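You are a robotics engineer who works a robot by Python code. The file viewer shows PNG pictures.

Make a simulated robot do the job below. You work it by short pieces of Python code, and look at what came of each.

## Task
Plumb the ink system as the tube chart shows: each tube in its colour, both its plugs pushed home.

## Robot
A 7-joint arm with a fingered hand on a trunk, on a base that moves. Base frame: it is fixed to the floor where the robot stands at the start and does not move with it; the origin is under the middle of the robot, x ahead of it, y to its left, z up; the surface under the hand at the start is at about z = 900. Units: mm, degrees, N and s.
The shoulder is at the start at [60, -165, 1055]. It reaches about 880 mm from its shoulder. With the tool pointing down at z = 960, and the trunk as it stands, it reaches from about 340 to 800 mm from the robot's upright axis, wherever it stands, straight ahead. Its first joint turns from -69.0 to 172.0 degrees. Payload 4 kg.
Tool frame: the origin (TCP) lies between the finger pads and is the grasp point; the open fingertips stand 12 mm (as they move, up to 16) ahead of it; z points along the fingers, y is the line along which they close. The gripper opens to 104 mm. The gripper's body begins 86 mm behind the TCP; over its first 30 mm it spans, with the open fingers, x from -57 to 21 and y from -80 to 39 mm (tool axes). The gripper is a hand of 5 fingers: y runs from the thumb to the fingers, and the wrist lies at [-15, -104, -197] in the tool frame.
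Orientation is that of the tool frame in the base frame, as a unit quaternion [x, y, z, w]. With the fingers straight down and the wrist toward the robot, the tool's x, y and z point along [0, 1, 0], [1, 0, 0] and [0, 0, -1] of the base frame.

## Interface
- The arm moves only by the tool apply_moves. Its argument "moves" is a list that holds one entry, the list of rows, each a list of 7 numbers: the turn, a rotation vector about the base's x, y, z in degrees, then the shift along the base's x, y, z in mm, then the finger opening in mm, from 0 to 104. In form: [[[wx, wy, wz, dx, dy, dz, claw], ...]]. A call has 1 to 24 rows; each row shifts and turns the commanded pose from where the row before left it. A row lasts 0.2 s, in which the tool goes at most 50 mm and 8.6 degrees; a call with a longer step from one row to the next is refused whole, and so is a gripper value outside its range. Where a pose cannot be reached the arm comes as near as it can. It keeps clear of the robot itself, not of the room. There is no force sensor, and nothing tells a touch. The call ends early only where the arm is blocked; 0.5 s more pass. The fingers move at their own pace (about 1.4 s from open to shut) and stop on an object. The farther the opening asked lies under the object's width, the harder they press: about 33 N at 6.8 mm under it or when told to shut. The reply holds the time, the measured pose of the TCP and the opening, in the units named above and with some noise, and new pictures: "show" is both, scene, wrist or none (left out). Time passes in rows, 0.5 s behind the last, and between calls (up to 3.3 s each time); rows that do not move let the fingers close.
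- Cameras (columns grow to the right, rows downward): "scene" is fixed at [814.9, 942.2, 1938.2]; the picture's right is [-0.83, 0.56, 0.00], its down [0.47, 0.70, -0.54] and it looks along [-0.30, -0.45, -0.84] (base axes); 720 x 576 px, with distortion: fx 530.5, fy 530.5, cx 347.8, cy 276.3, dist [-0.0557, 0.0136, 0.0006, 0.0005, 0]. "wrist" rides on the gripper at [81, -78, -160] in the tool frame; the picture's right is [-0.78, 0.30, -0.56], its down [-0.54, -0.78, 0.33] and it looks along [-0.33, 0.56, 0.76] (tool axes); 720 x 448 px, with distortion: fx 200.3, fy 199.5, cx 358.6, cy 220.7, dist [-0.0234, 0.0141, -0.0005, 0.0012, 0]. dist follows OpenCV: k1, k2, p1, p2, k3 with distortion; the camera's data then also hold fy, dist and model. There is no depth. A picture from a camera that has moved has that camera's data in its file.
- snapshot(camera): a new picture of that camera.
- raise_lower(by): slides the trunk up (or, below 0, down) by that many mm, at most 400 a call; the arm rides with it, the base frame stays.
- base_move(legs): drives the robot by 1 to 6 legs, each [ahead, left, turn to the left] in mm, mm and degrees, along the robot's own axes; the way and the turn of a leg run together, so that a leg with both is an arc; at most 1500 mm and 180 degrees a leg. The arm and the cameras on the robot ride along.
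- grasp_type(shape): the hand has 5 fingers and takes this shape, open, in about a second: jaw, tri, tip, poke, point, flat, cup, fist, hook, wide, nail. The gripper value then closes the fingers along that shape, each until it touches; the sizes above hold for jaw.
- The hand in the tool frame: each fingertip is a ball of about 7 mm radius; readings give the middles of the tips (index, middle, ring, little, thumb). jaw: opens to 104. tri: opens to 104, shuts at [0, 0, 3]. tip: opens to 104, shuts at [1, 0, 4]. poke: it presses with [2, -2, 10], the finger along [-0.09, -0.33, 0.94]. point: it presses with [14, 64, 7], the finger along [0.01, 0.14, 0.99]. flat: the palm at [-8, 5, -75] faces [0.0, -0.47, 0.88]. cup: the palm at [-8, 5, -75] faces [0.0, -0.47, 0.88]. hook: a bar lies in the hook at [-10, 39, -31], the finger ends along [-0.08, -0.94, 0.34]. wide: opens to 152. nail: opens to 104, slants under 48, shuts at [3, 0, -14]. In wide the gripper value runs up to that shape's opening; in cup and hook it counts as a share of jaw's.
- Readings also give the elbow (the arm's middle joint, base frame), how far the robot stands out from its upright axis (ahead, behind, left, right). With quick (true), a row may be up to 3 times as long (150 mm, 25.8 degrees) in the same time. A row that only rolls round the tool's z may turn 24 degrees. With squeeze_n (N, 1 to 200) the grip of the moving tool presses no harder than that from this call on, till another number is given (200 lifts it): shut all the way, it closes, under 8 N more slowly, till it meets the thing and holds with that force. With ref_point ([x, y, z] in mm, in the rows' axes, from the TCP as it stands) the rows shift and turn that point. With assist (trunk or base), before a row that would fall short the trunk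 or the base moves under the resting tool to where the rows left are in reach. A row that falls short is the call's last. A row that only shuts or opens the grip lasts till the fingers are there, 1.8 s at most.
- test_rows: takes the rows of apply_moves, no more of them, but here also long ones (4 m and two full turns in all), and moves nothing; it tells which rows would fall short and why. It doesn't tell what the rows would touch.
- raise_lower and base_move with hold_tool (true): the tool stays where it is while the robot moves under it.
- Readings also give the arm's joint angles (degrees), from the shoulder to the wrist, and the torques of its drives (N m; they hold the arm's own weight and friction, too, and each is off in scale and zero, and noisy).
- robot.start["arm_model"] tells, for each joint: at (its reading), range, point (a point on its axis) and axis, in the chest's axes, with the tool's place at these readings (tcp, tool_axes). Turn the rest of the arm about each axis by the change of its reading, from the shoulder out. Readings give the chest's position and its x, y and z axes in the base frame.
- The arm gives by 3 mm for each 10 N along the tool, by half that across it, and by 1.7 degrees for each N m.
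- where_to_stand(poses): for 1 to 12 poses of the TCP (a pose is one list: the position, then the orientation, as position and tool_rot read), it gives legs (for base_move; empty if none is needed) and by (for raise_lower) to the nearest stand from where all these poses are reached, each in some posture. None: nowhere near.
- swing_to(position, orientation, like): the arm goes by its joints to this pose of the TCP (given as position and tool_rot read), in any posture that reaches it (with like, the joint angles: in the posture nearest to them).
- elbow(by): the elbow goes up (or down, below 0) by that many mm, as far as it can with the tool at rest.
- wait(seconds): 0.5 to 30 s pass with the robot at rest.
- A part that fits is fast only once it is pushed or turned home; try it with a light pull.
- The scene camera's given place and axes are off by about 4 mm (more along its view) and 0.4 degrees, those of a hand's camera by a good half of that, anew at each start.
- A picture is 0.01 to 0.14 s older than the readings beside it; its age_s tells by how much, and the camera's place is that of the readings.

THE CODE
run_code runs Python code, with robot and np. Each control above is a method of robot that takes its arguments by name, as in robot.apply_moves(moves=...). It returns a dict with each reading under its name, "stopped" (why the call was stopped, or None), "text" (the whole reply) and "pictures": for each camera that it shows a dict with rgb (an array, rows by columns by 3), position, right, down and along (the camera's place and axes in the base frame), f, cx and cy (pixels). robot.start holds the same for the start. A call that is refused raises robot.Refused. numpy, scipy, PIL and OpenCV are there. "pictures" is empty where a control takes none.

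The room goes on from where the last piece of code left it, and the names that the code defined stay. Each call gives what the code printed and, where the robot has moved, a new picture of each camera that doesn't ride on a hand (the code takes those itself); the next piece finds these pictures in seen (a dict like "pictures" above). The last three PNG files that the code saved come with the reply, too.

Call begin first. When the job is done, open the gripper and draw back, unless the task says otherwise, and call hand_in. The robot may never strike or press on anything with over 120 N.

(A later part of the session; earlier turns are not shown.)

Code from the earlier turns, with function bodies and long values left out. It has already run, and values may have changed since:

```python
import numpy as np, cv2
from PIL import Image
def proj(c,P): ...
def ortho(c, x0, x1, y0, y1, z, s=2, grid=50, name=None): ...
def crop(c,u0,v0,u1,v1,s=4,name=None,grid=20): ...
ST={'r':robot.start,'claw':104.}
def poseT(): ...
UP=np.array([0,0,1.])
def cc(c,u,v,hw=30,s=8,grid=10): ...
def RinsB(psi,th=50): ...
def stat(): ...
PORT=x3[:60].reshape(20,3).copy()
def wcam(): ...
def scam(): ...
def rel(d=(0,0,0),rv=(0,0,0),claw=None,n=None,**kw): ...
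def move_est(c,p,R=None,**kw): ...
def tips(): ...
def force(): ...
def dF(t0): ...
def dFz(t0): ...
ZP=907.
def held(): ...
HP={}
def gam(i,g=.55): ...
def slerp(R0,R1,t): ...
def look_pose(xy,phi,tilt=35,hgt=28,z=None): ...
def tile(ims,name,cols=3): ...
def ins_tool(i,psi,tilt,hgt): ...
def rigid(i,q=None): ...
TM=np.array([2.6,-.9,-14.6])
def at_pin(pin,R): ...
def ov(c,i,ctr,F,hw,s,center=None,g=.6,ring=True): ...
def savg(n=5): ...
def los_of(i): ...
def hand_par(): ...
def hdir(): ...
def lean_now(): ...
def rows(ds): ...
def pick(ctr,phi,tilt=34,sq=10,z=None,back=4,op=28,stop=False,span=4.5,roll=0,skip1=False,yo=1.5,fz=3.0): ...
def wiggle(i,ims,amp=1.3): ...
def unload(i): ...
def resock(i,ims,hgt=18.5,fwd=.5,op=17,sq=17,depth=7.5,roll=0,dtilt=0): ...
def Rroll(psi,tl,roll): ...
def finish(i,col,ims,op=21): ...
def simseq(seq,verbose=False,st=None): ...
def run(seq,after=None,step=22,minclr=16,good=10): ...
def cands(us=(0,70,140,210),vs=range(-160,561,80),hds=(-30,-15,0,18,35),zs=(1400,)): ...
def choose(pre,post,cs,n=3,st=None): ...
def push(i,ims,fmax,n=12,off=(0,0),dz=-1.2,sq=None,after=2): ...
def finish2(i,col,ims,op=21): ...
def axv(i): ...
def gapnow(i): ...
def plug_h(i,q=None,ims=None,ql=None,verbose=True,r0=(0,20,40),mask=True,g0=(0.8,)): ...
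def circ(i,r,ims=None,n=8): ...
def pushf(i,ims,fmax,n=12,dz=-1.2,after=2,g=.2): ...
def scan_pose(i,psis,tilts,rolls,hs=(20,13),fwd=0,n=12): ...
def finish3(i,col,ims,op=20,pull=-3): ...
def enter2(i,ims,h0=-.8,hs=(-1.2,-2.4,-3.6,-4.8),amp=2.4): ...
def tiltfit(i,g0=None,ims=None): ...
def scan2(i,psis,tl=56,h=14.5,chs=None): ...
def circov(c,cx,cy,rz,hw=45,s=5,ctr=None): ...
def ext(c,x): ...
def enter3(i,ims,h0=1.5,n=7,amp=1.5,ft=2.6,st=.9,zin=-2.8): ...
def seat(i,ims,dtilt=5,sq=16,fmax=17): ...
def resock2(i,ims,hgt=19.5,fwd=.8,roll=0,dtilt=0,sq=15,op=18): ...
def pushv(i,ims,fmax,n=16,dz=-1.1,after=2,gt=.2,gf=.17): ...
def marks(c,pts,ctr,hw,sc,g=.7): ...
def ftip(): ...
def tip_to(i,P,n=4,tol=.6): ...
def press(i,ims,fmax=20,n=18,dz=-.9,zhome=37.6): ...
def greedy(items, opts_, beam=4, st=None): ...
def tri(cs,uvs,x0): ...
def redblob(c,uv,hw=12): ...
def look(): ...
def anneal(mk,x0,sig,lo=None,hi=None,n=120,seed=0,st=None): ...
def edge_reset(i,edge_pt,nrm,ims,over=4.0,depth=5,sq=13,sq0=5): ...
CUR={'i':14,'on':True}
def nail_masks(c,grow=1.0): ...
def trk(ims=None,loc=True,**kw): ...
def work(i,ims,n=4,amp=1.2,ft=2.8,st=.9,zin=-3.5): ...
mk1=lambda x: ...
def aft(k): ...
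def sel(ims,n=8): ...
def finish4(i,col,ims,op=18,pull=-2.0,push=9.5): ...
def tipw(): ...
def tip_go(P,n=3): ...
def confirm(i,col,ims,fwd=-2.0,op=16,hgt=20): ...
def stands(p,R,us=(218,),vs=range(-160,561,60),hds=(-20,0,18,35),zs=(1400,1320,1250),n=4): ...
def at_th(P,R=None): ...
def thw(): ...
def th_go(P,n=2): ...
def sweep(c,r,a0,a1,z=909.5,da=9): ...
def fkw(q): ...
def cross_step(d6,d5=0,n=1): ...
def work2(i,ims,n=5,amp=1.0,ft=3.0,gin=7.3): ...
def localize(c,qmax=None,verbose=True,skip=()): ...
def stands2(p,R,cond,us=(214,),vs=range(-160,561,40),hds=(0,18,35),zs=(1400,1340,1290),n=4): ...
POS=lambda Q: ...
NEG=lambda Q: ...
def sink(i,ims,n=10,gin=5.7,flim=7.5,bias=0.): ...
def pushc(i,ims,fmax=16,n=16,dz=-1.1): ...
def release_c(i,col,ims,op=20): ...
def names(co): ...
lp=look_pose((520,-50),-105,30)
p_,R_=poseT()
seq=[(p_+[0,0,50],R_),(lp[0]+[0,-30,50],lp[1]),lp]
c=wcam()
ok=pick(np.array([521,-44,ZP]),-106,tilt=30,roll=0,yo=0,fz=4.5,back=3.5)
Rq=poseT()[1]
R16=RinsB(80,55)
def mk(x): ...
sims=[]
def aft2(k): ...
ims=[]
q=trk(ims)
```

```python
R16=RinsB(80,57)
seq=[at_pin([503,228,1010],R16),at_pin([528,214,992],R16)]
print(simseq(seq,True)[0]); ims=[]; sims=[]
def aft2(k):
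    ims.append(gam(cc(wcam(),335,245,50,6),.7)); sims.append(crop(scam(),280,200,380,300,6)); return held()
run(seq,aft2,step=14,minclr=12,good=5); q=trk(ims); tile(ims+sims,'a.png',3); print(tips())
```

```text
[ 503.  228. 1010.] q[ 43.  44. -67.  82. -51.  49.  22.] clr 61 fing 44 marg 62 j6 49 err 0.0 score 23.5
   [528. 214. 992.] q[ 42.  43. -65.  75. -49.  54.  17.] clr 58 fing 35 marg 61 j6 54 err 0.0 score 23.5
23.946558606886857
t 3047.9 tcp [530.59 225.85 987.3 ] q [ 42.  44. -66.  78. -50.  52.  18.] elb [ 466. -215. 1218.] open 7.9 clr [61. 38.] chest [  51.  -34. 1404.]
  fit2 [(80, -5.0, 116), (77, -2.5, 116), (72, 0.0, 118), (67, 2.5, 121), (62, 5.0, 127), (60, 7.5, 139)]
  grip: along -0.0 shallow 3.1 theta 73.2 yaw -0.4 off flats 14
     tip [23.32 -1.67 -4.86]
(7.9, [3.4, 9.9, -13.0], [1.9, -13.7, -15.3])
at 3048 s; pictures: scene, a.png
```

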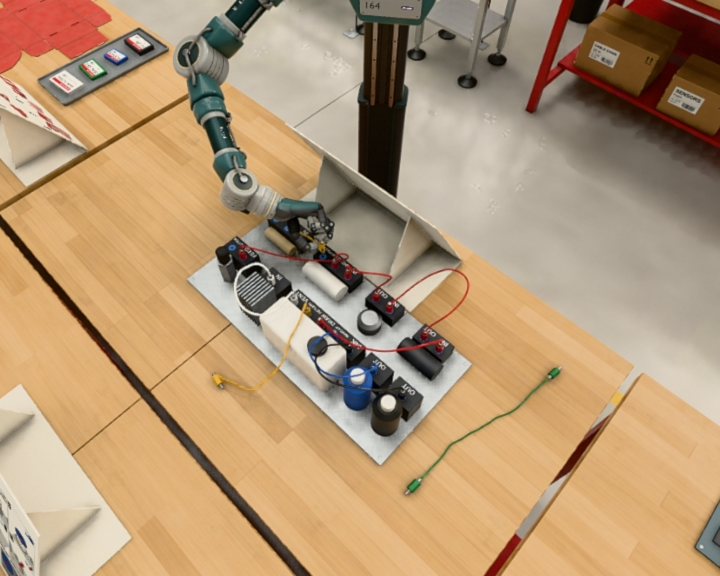

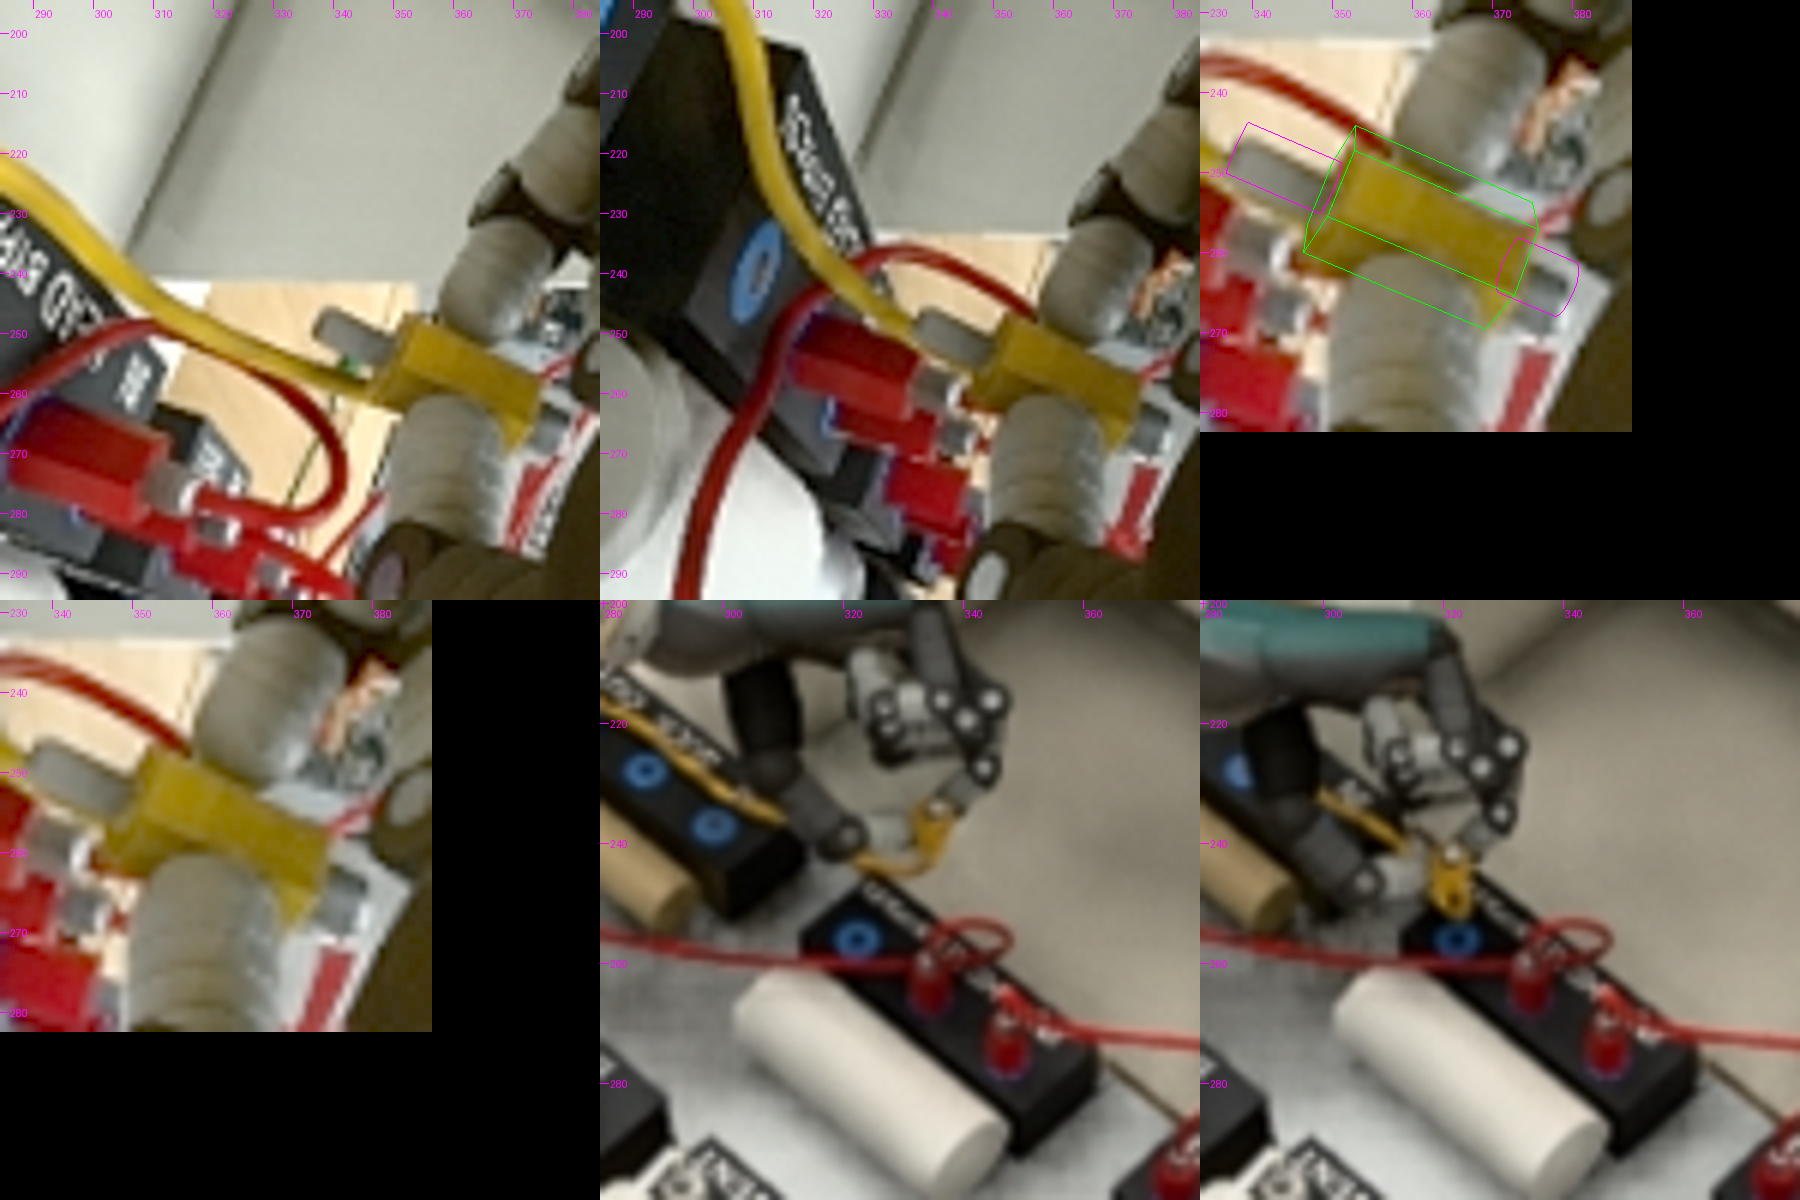

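```python
ims=[]; sims=[]
p1,R1=ins_tool(16,80,60,12)
move_est(q,p1+[-26,0,10],R1); aft2(0); q=trk()
p1,R1=ins_tool(16,80,60,8)
move_est(q,p1+[-26,0,0],R1); aft2(0)
rel([26,0,0]); aft2(0); q=trk(ims); tile(ims[:3]+sims+ims[3:],'a.png',3); print(tips(),rigid(16))
```

```text
fit2 [(77, -5.0, 141), (72, -2.5, 137), (68, 0.0, 141), (62, 2.5, 150), (64, 5.0, 152), (59, 7.5, 156)]
  grip: along -0.5 shallow 5.4 theta 71.5 yaw -1.8 off flats 19
     tip [21.84 -2.21 -2.27]
  fit2 [(73, -5.0, 147), (70, -2.5, 149), (65, 0.0, 155), (60, 2.5, 162), (54, 5.0, 164), (51, 7.5, 172)]
  grip: along -0.3 shallow 5.5 theta 70.2 yaw -2.5 off flats 18
     tip [21.71 -2.45 -1.67]
(7.9, [3.4, 9.9, -13.0], [1.9, -13.7, -15.3]) [-1.3  -1.35  9.2 ]
at 3051 s; pictures: scene, a.png
```

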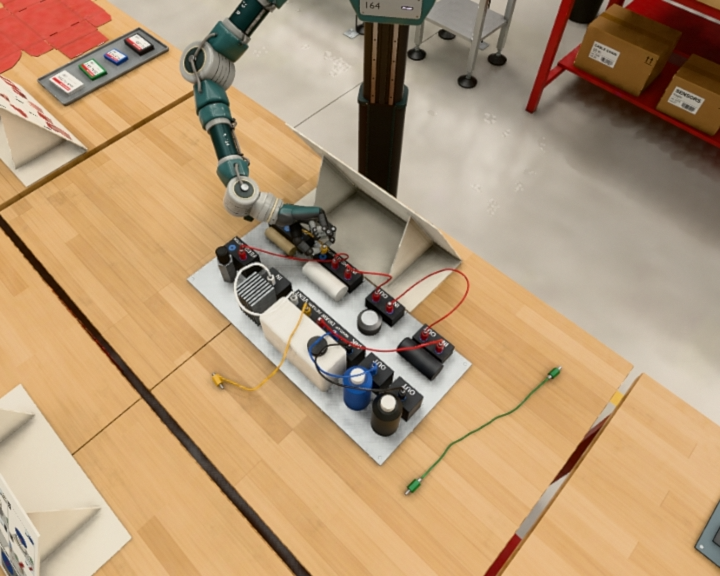

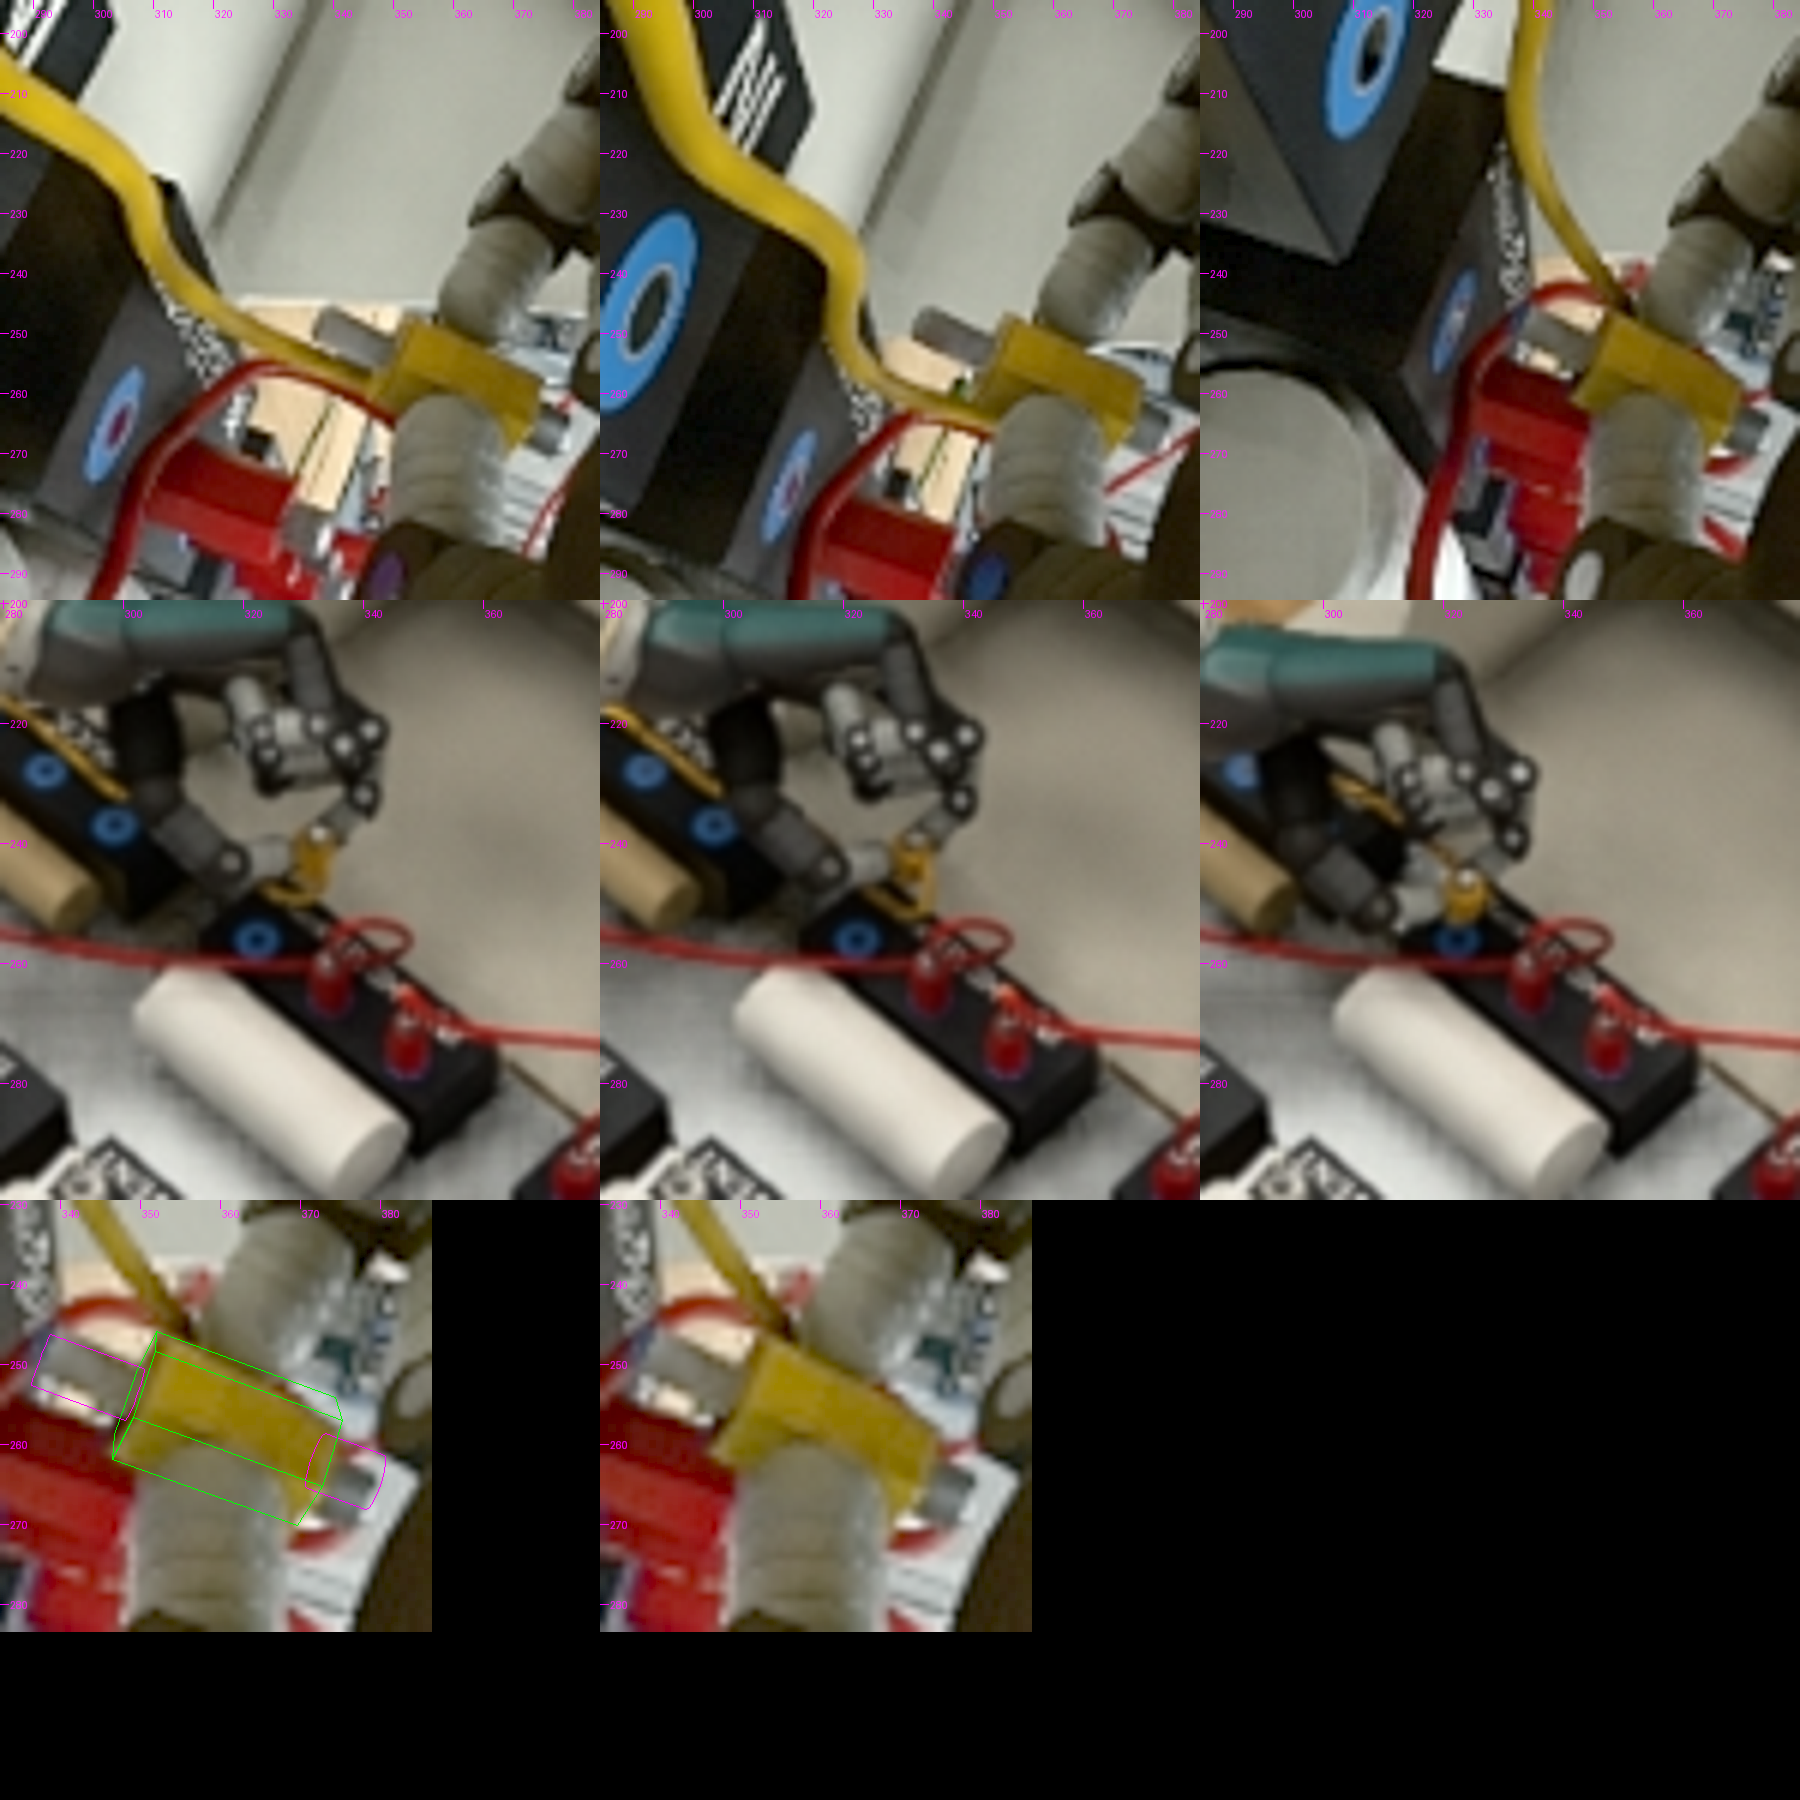

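```python
ims=[]; r=enter3(16,ims,h0=0.8,n=4); print(r,tips()); x,e=tiltfit(16,8.5,ims); print(x,e); tile(sel(ims,9),'a.png',3)
```

```text
[0.05 1.3  6.66] lean 10.1
  peck: contact los 0.7 perp -0.7 z -0.7 | end z -1.6 F 3.3
  h 0.5 y -0.2 z -2.8 F 2.2
True (5.7, [3.6, 9.2, -13.1], [0.1, -13.9, -13.7])
[ 8.84 -1.42  7.65 12.12 -0.3 ] 129.66822516312646
at 3059 s; pictures: scene, a.png
```

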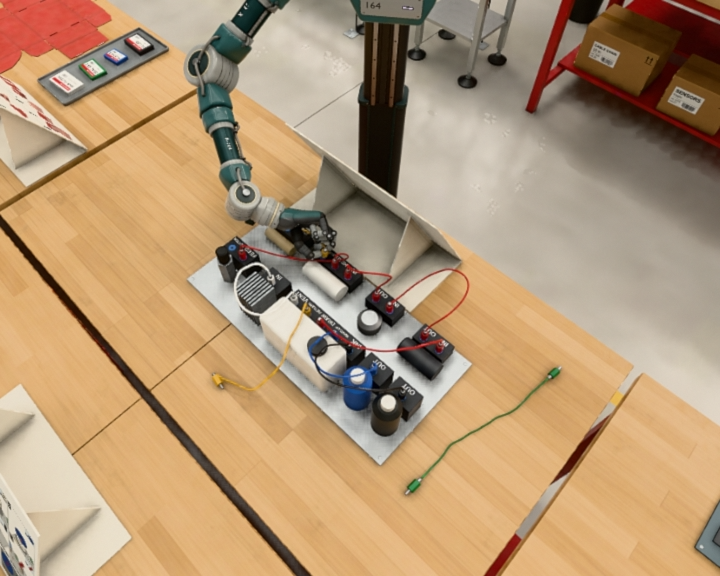

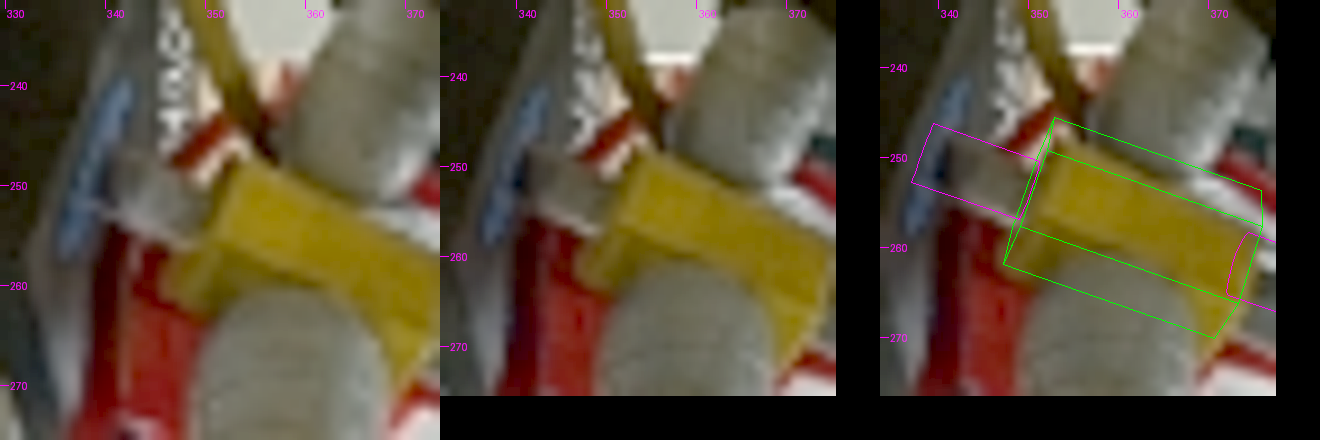

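```python
q=wcam(); s=savg(3); print(tips(), dF(HP['t0']))
tile([gam(cc(q,352,254,28,14),.55),gam(cc(s,321,250,16,24,grid=5),.7)],'a.png',2)
print(proj(s,PORT[16]),proj(s,PORT[16]+[0,0,22]))
```

```text
(5.7, [3.6, 9.2, -13.1], [0.1, -13.9, -13.7]) [1.83 0.65 1.54]
[322.41 256.49] [321.99 250.91]
at 3059 s; pictures: a.png
```

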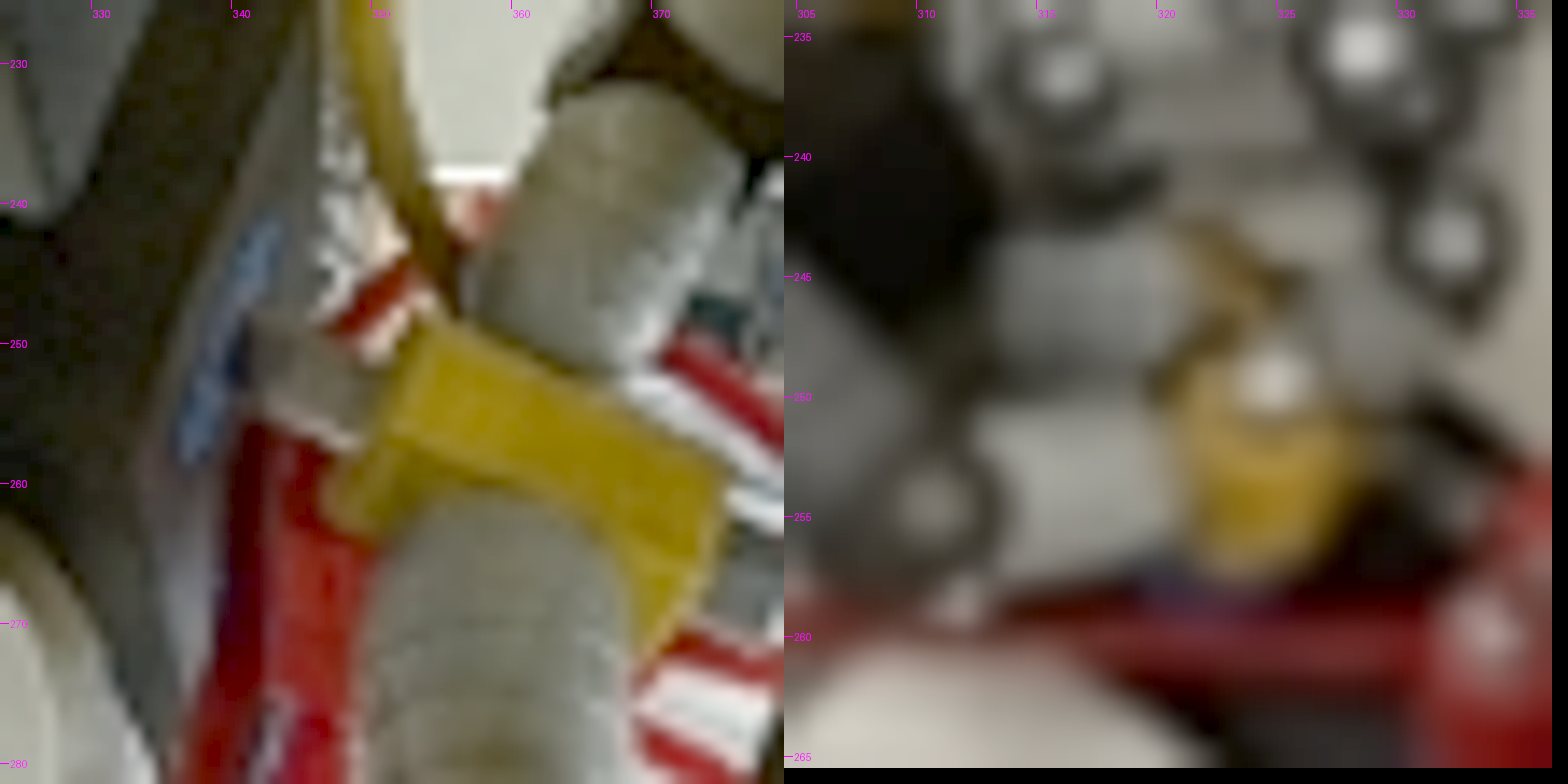

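```python
rel(claw=0,squeeze_n=7,n=1); ims=[]; h=hdir(); t0=HP['t0']; y=np.cross(UP,h)
for k in range(6):
    f=dFz(t0); dz=np.clip((f-2.4)*.6,-1.0,.8)
    rel(-1.1*h+dz*UP); d=rigid(16); f=dFz(t0)
    print('h %.1f y %.1f z %.1f F %.1f'%(d@h,d@y,d[2],f),dF(t0).round(1),tips()); ims.append(gam(cc(HP['ql'],354,254,22,9),.55))
    if ST['r']['opening']<4.3: break
s=savg(2); ims.append(gam(cc(s,321,250,16,12,grid=5),.7)); tile(ims,'a.png',4)
```

```text
h 0.5 y 0.5 z -1.9 F 3.0 [0.4 2.1 1.8] (5.5, [3.8, 9.6, -12.0], [2.1, -13.5, -14.4])
h -0.8 y 0.5 z -1.8 F 3.0 [0.8 3.1 1.3] (5.1, [3.8, 9.6, -12.0], [2.1, -13.5, -14.4])
h -1.6 y 0.9 z -1.6 F 3.4 [1.1 3.7 1.3] (4.5, [3.8, 9.6, -12.0], [1.2, -14.3, -13.9])
h -3.8 y 0.7 z -1.2 F 3.7 [0.5 3.1 1.9] (4.4, [3.4, 10.1, -10.9], [1.2, -14.3, -13.9])
h -4.9 y 0.7 z -1.2 F 3.2 [0.5 4.5 0.7] (4.4, [3.4, 10.1, -10.9], [2.2, -14.4, -14.1])
h -6.8 y 0.8 z 0.2 F 2.6 [-1.1  1.   2.3] (4.4, [3.4, 10.1, -10.9], [2.2, -14.4, -14.1])
at 3063 s; pictures: scene, a.png
```

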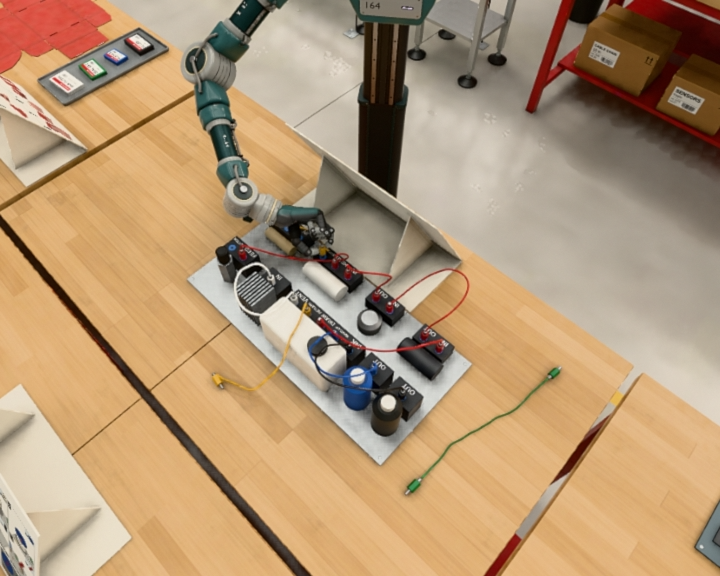

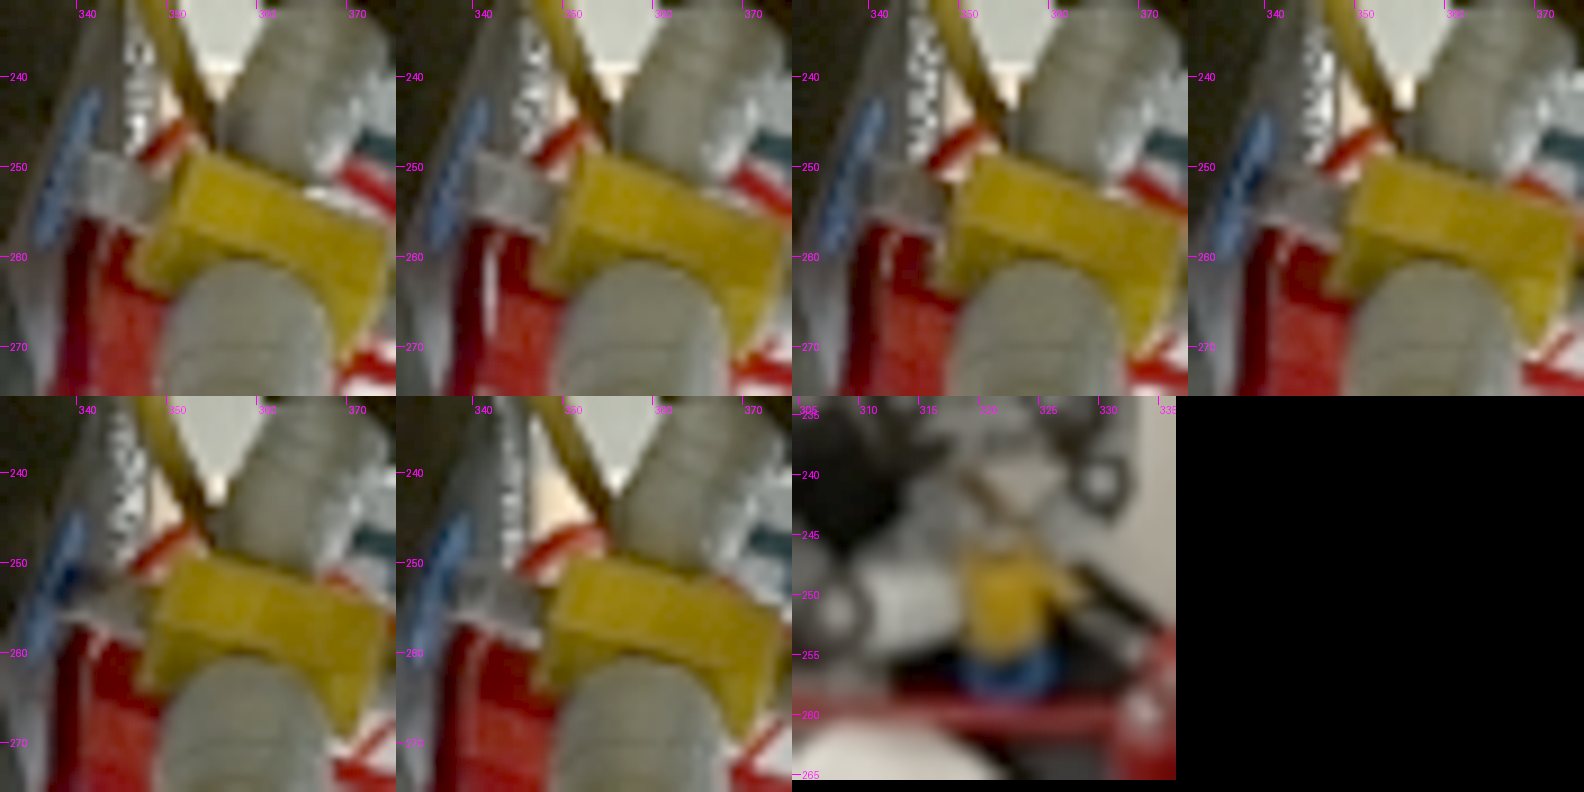

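```python
ims=[]; rigid(16); x,e=tiltfit(16,9.5,ims); print(x,e)
l=los_of(16)*[1,1,0]; l/=np.linalg.norm(l); pe=np.cross(UP,l)
for k in range(3):
    a=.7; rows([-.5*UP+a*pe,-a*pe+a*l,-a*pe-a*l,a*pe-a*l,a*l-.3*UP]); d=rigid(16); f=dFz(t0); x,e=tiltfit(16,ims=ims)
    print('h %.1f y %.1f z %.1f F %.1f'%(d@h,d@y,d[2],f),dF(t0).round(1),tips(),x.round(1)); ims.append(gam(cc(HP['ql'],354,254,22,9),.55))
    if ST['r']['opening']<3.5 or f>4.5: break
tile(ims,'a.png',4)
```

```text
[11.3   3.08 -1.53 41.45  0.29] 86.93788881677445
h -6.4 y 0.7 z -0.1 F 3.2 [0.5 1.1 2.5] (5.3, [4.2, 9.9, -12.3], [2.0, -14.7, -13.9]) [12.4  2.2 -2.7 35.4  0.3]
h -6.5 y 0.5 z 0.3 F 5.2 [-0.2  1.8  4.3] (5.3, [4.2, 9.9, -12.3], [2.1, -14.1, -13.5]) [12.6  1.9 -4.4 39.6  0. ]
at 3065 s; pictures: scene, a.png
```

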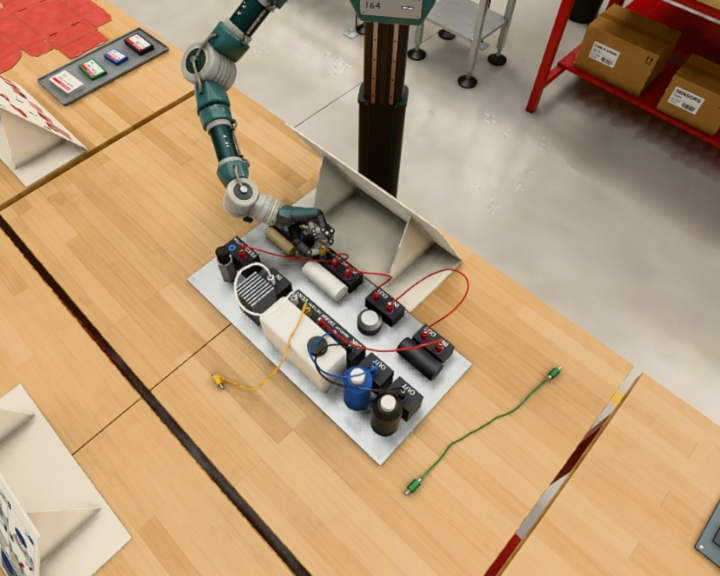

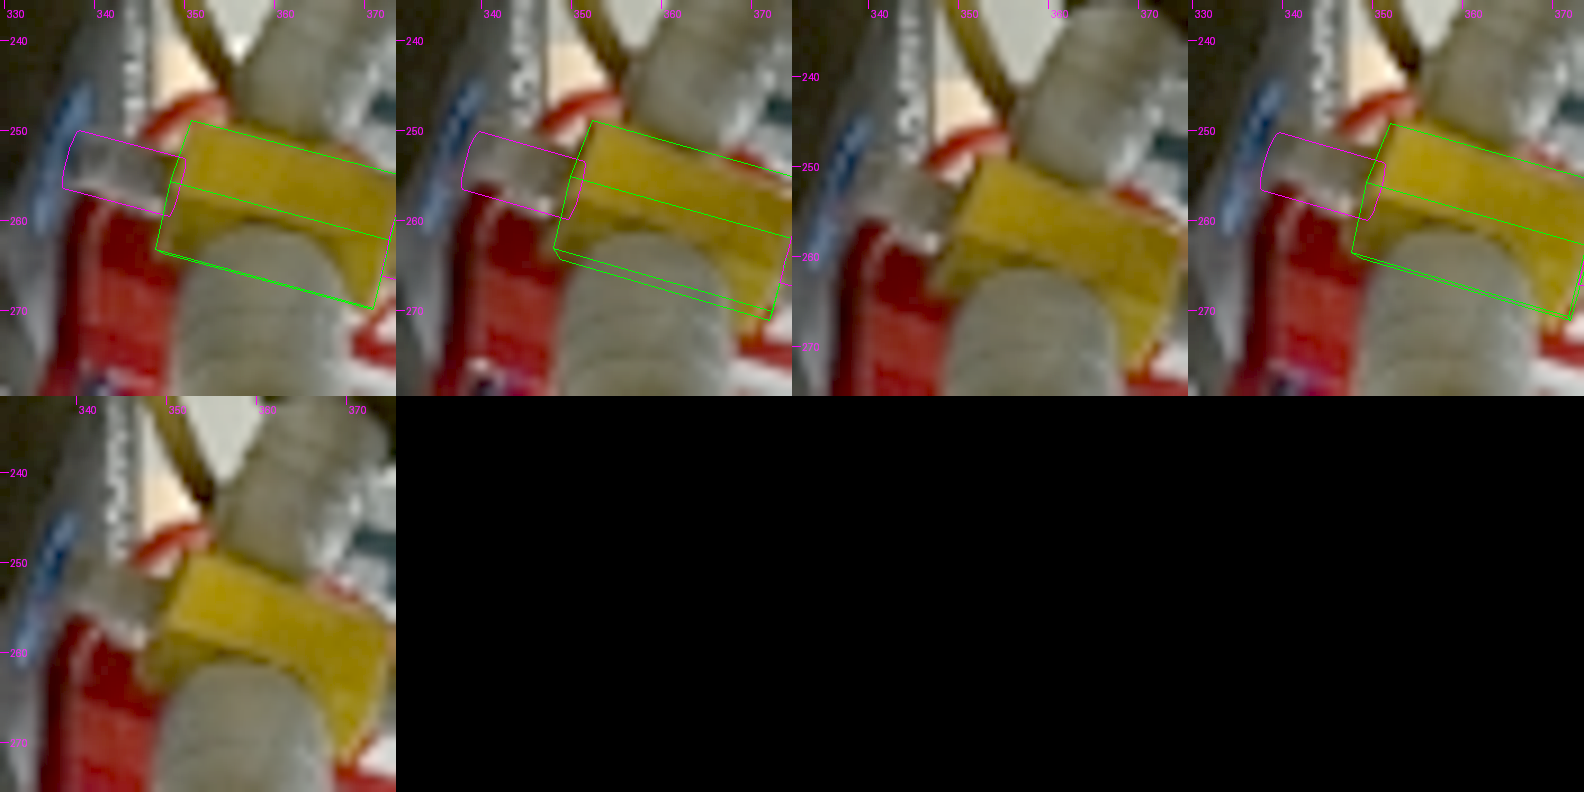

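```python
s=savg(12); qs=[wcam() for k in range(6)]; q=dict(HP['ql']); q['rgb']=np.mean([k['rgb'] for k in qs],0).round().astype(np.uint8)
F0=np.array([[0,0,-1.],[1,0,0],[0,-1,0]]).T
ims=[ov(q,16,PORT[16]+22*UP,None,14,26,center=PORT[16]+6*UP,g=.5), gam(cc(q,342,253,14,26),.5),
 ov(s,16,PORT[16]+22*UP,F0,14,26,center=PORT[16]+12*UP,g=.7), gam(cc(s,322,253,14,26,grid=5),.7)]
tile(ims,'a.png',2)
p,R=HP['p'],HP['R']; print('pin',p+R@TM-PORT[16],'cam',q['position']-PORT[16],'los',los_of(16))
for i in (17,18,19): print(i,proj(s,PORT[i]))
crop(s,268,210,310,250,16,name='b.png',grid=5)
```

```text
pin [-3.28 -7.73 23.3 ] cam [  44.02 -177.89   25.8 ] los [-0.24  0.97  0.  ]
17 [298.56 237.5 ]
18 [287.16 228.34]
19 [276.05 219.45]
at 3065 s; pictures: a.png, b.png
```

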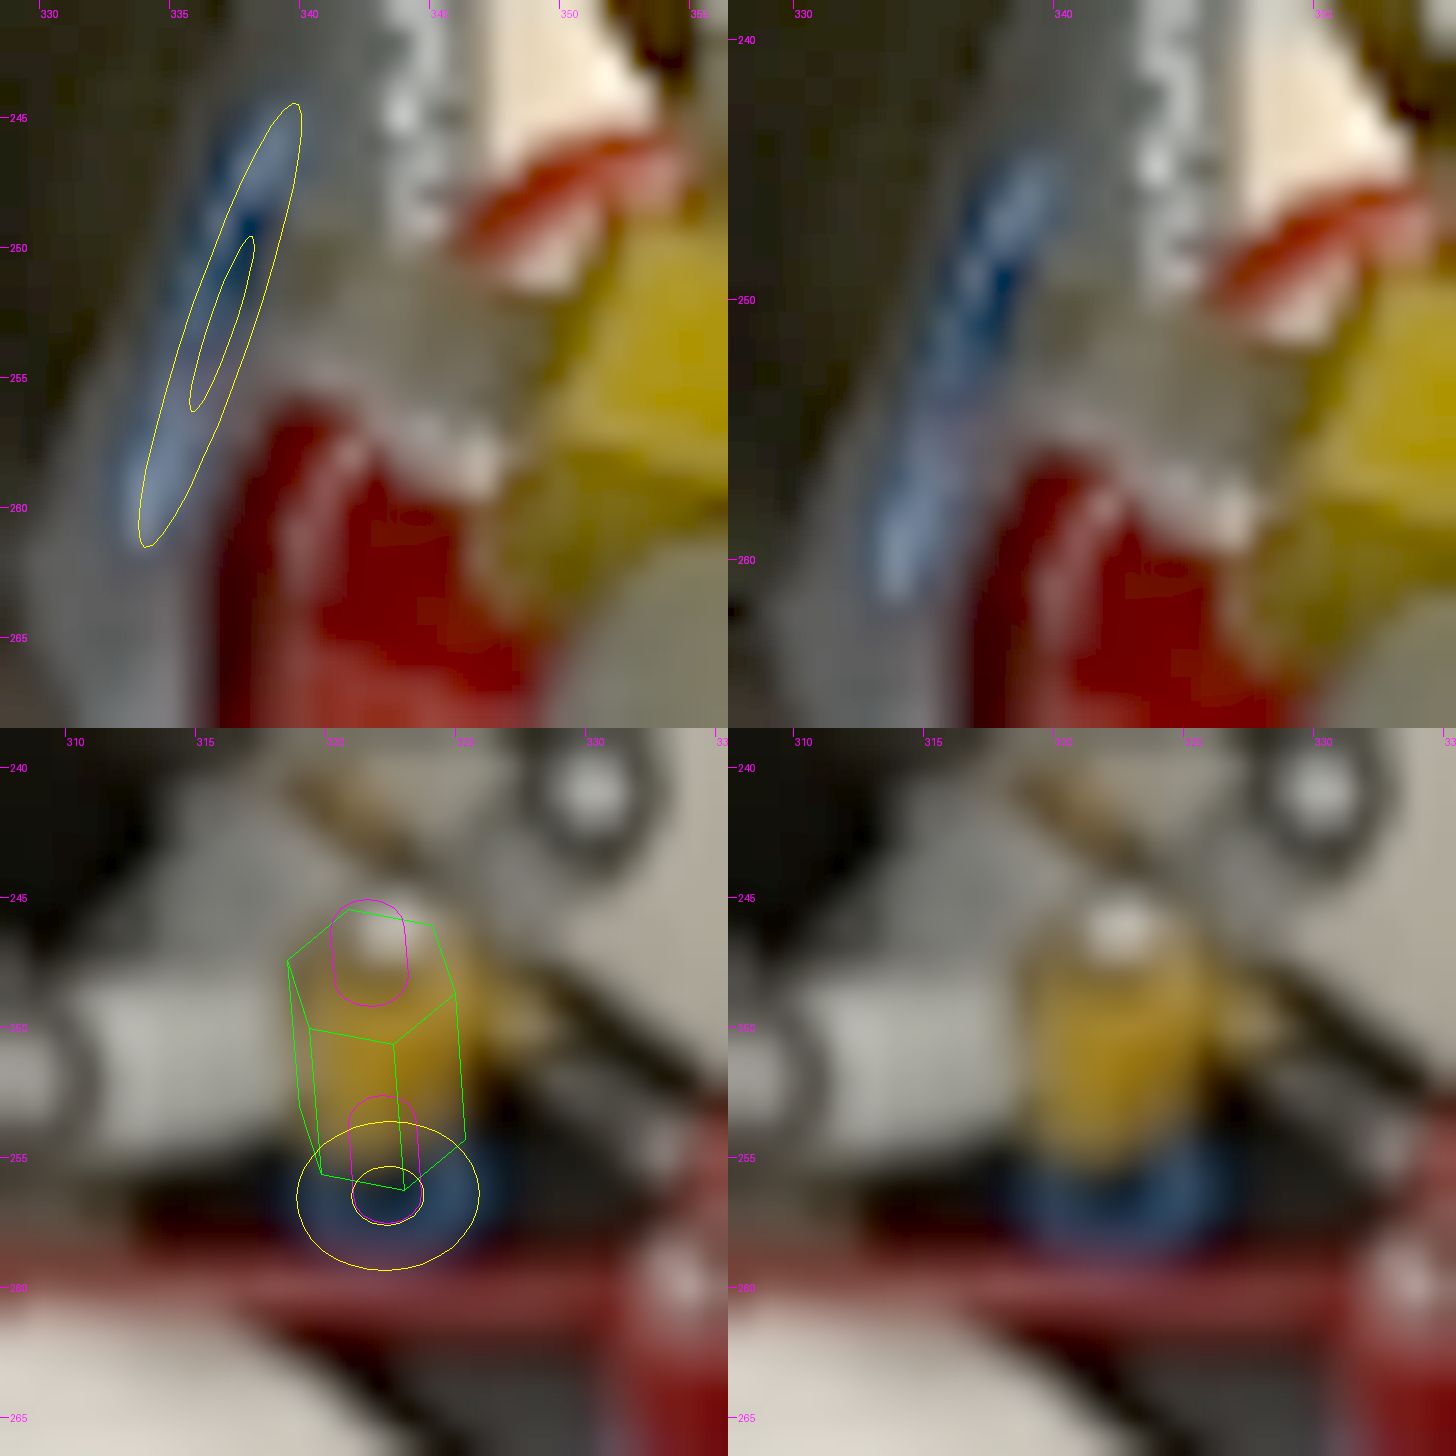

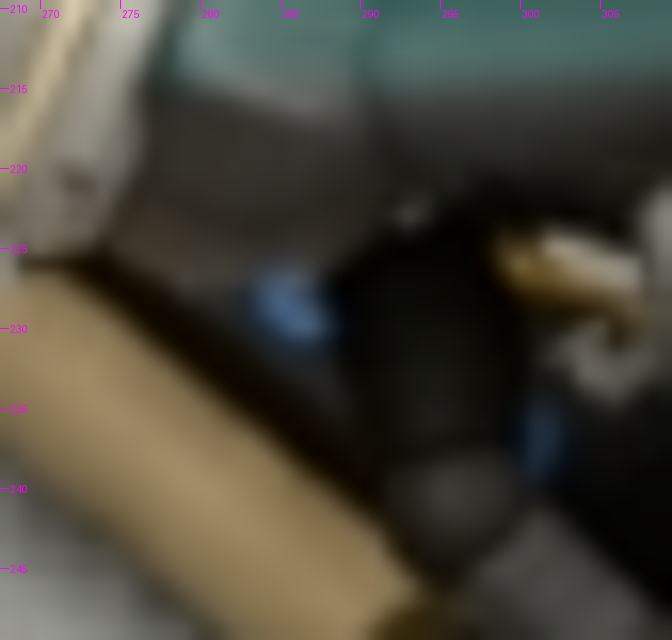

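```python
rel([0,0,4]); ims=[]; print(tips(),dFz(t0))
x0=hand_par(); print(x0); x0[1]+=1.5; x0[3]=0; x0[4]=35
q=trk(ims,x0=x0,ths=(-5,-2.5,0,2.5,5),dth=(-12,-6,0,6,12)); print(rigid(16),lean_now())
s=savg(8); p,R=HP['p'],HP['R']
ims+=[ov(s,16,p+R@HP['c'],R@HP['F'],14,15,center=PORT[16]+12*UP,g=.7)]
tile(ims,'a.png',3)
```

```text
(5.2, [3.0, 9.0, -12.5], [2.1, -14.1, -13.5]) -0.11376234268156443
[ 1.03 -9.13 70.16 -2.47 47.71]
  fit2 [(78, -5.0, 119), (73, -2.5, 117), (69, 0.0, 119), (66, 2.5, 125), (55, 5.0, 121)]
  grip: along -1.3 shallow 5.7 theta 71.1 yaw -0.8 off flats 19
     tip [20.93 -2.15 -2.08]
[-2.02 -6.51  3.01] 11.204249713218639
at 3066 s; pictures: scene, a.png
```

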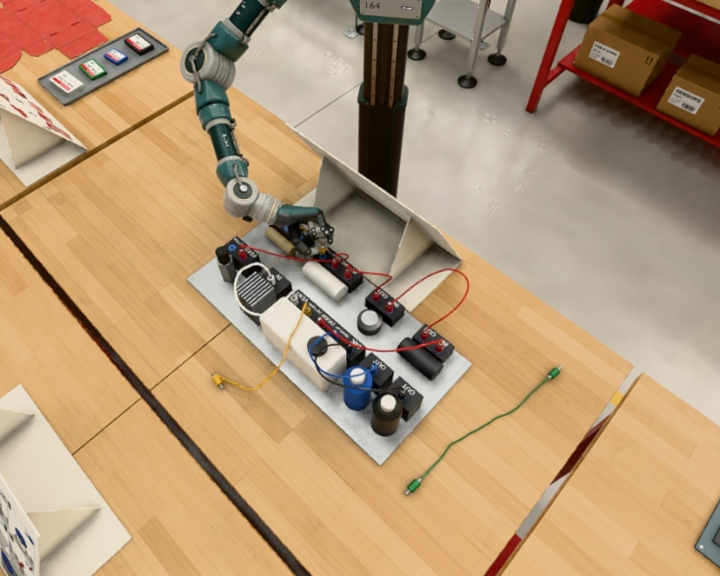

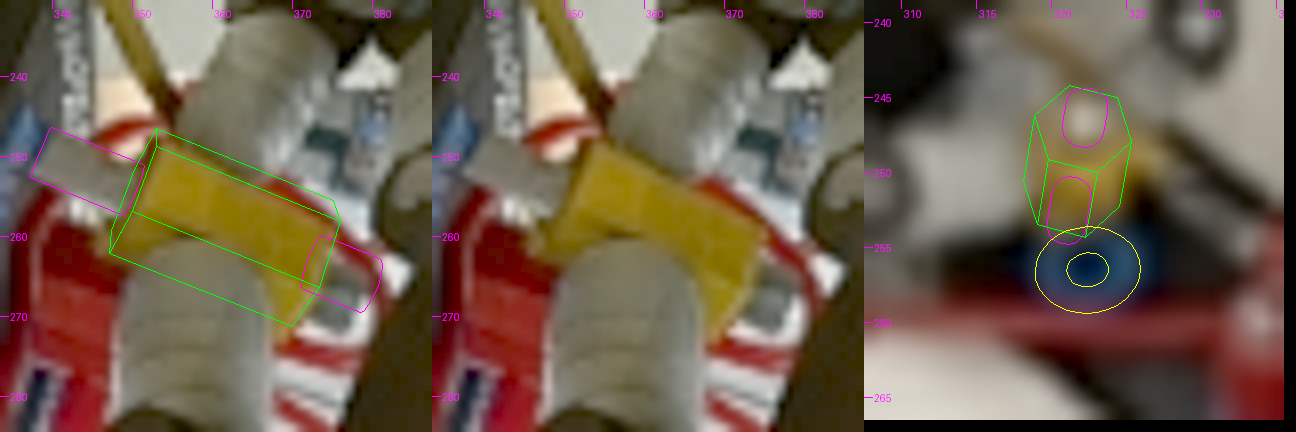

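```python
ims=[]; h=hdir(); y=np.cross(UP,h); d=HP['d']
rel(-d*[1,1,0]+1.0*h+.6*y+[0,0,.5]); d=rigid(16); print(d); ims.append(gam(cc(HP['ql'],354,254,22,9),.55))
rel([0,0,-1.5]); HP['t0']=t0=force()[0]; d=rigid(16); print(d)
for k in range(4):
    rel([0,0,-1.1]); d=rigid(16); f=dFz(t0); print('h %.1f y %.1f z %.1f F %.1f'%(d@h,d@y,d[2],f),dF(t0).round(1),tips()); ims.append(gam(cc(HP['ql'],354,254,22,9),.55))
    if f>2.0 and d[2]<-.5: break
s=savg(6); ims.append(gam(cc(s,322,252,14,14,grid=5),.7)); tile(ims,'a.png',3)
```

```text
[0.46 0.8  4.09]
[-0.15  1.31  2.02]
h 0.9 y 0.1 z 0.9 F 0.4 [-0.2  0.8  0. ] (5.0, [3.8, 8.7, -12.3], [2.1, -14.1, -13.5])
h 1.2 y 0.4 z -0.2 F 0.3 [-0.2  0.7 -0. ] (5.0, [3.8, 8.7, -12.3], [2.1, -14.1, -13.5])
h 0.9 y -0.0 z -0.6 F 0.9 [-0.6  1.   0.5] (5.4, [3.8, 8.7, -12.3], [2.1, -14.1, -13.5])
h 1.1 y -0.1 z -1.1 F 2.6 [-1.   0.7  2.4] (5.4, [3.8, 8.7, -12.3], [2.1, -14.1, -13.5])
at 3070 s; pictures: scene, a.png
```

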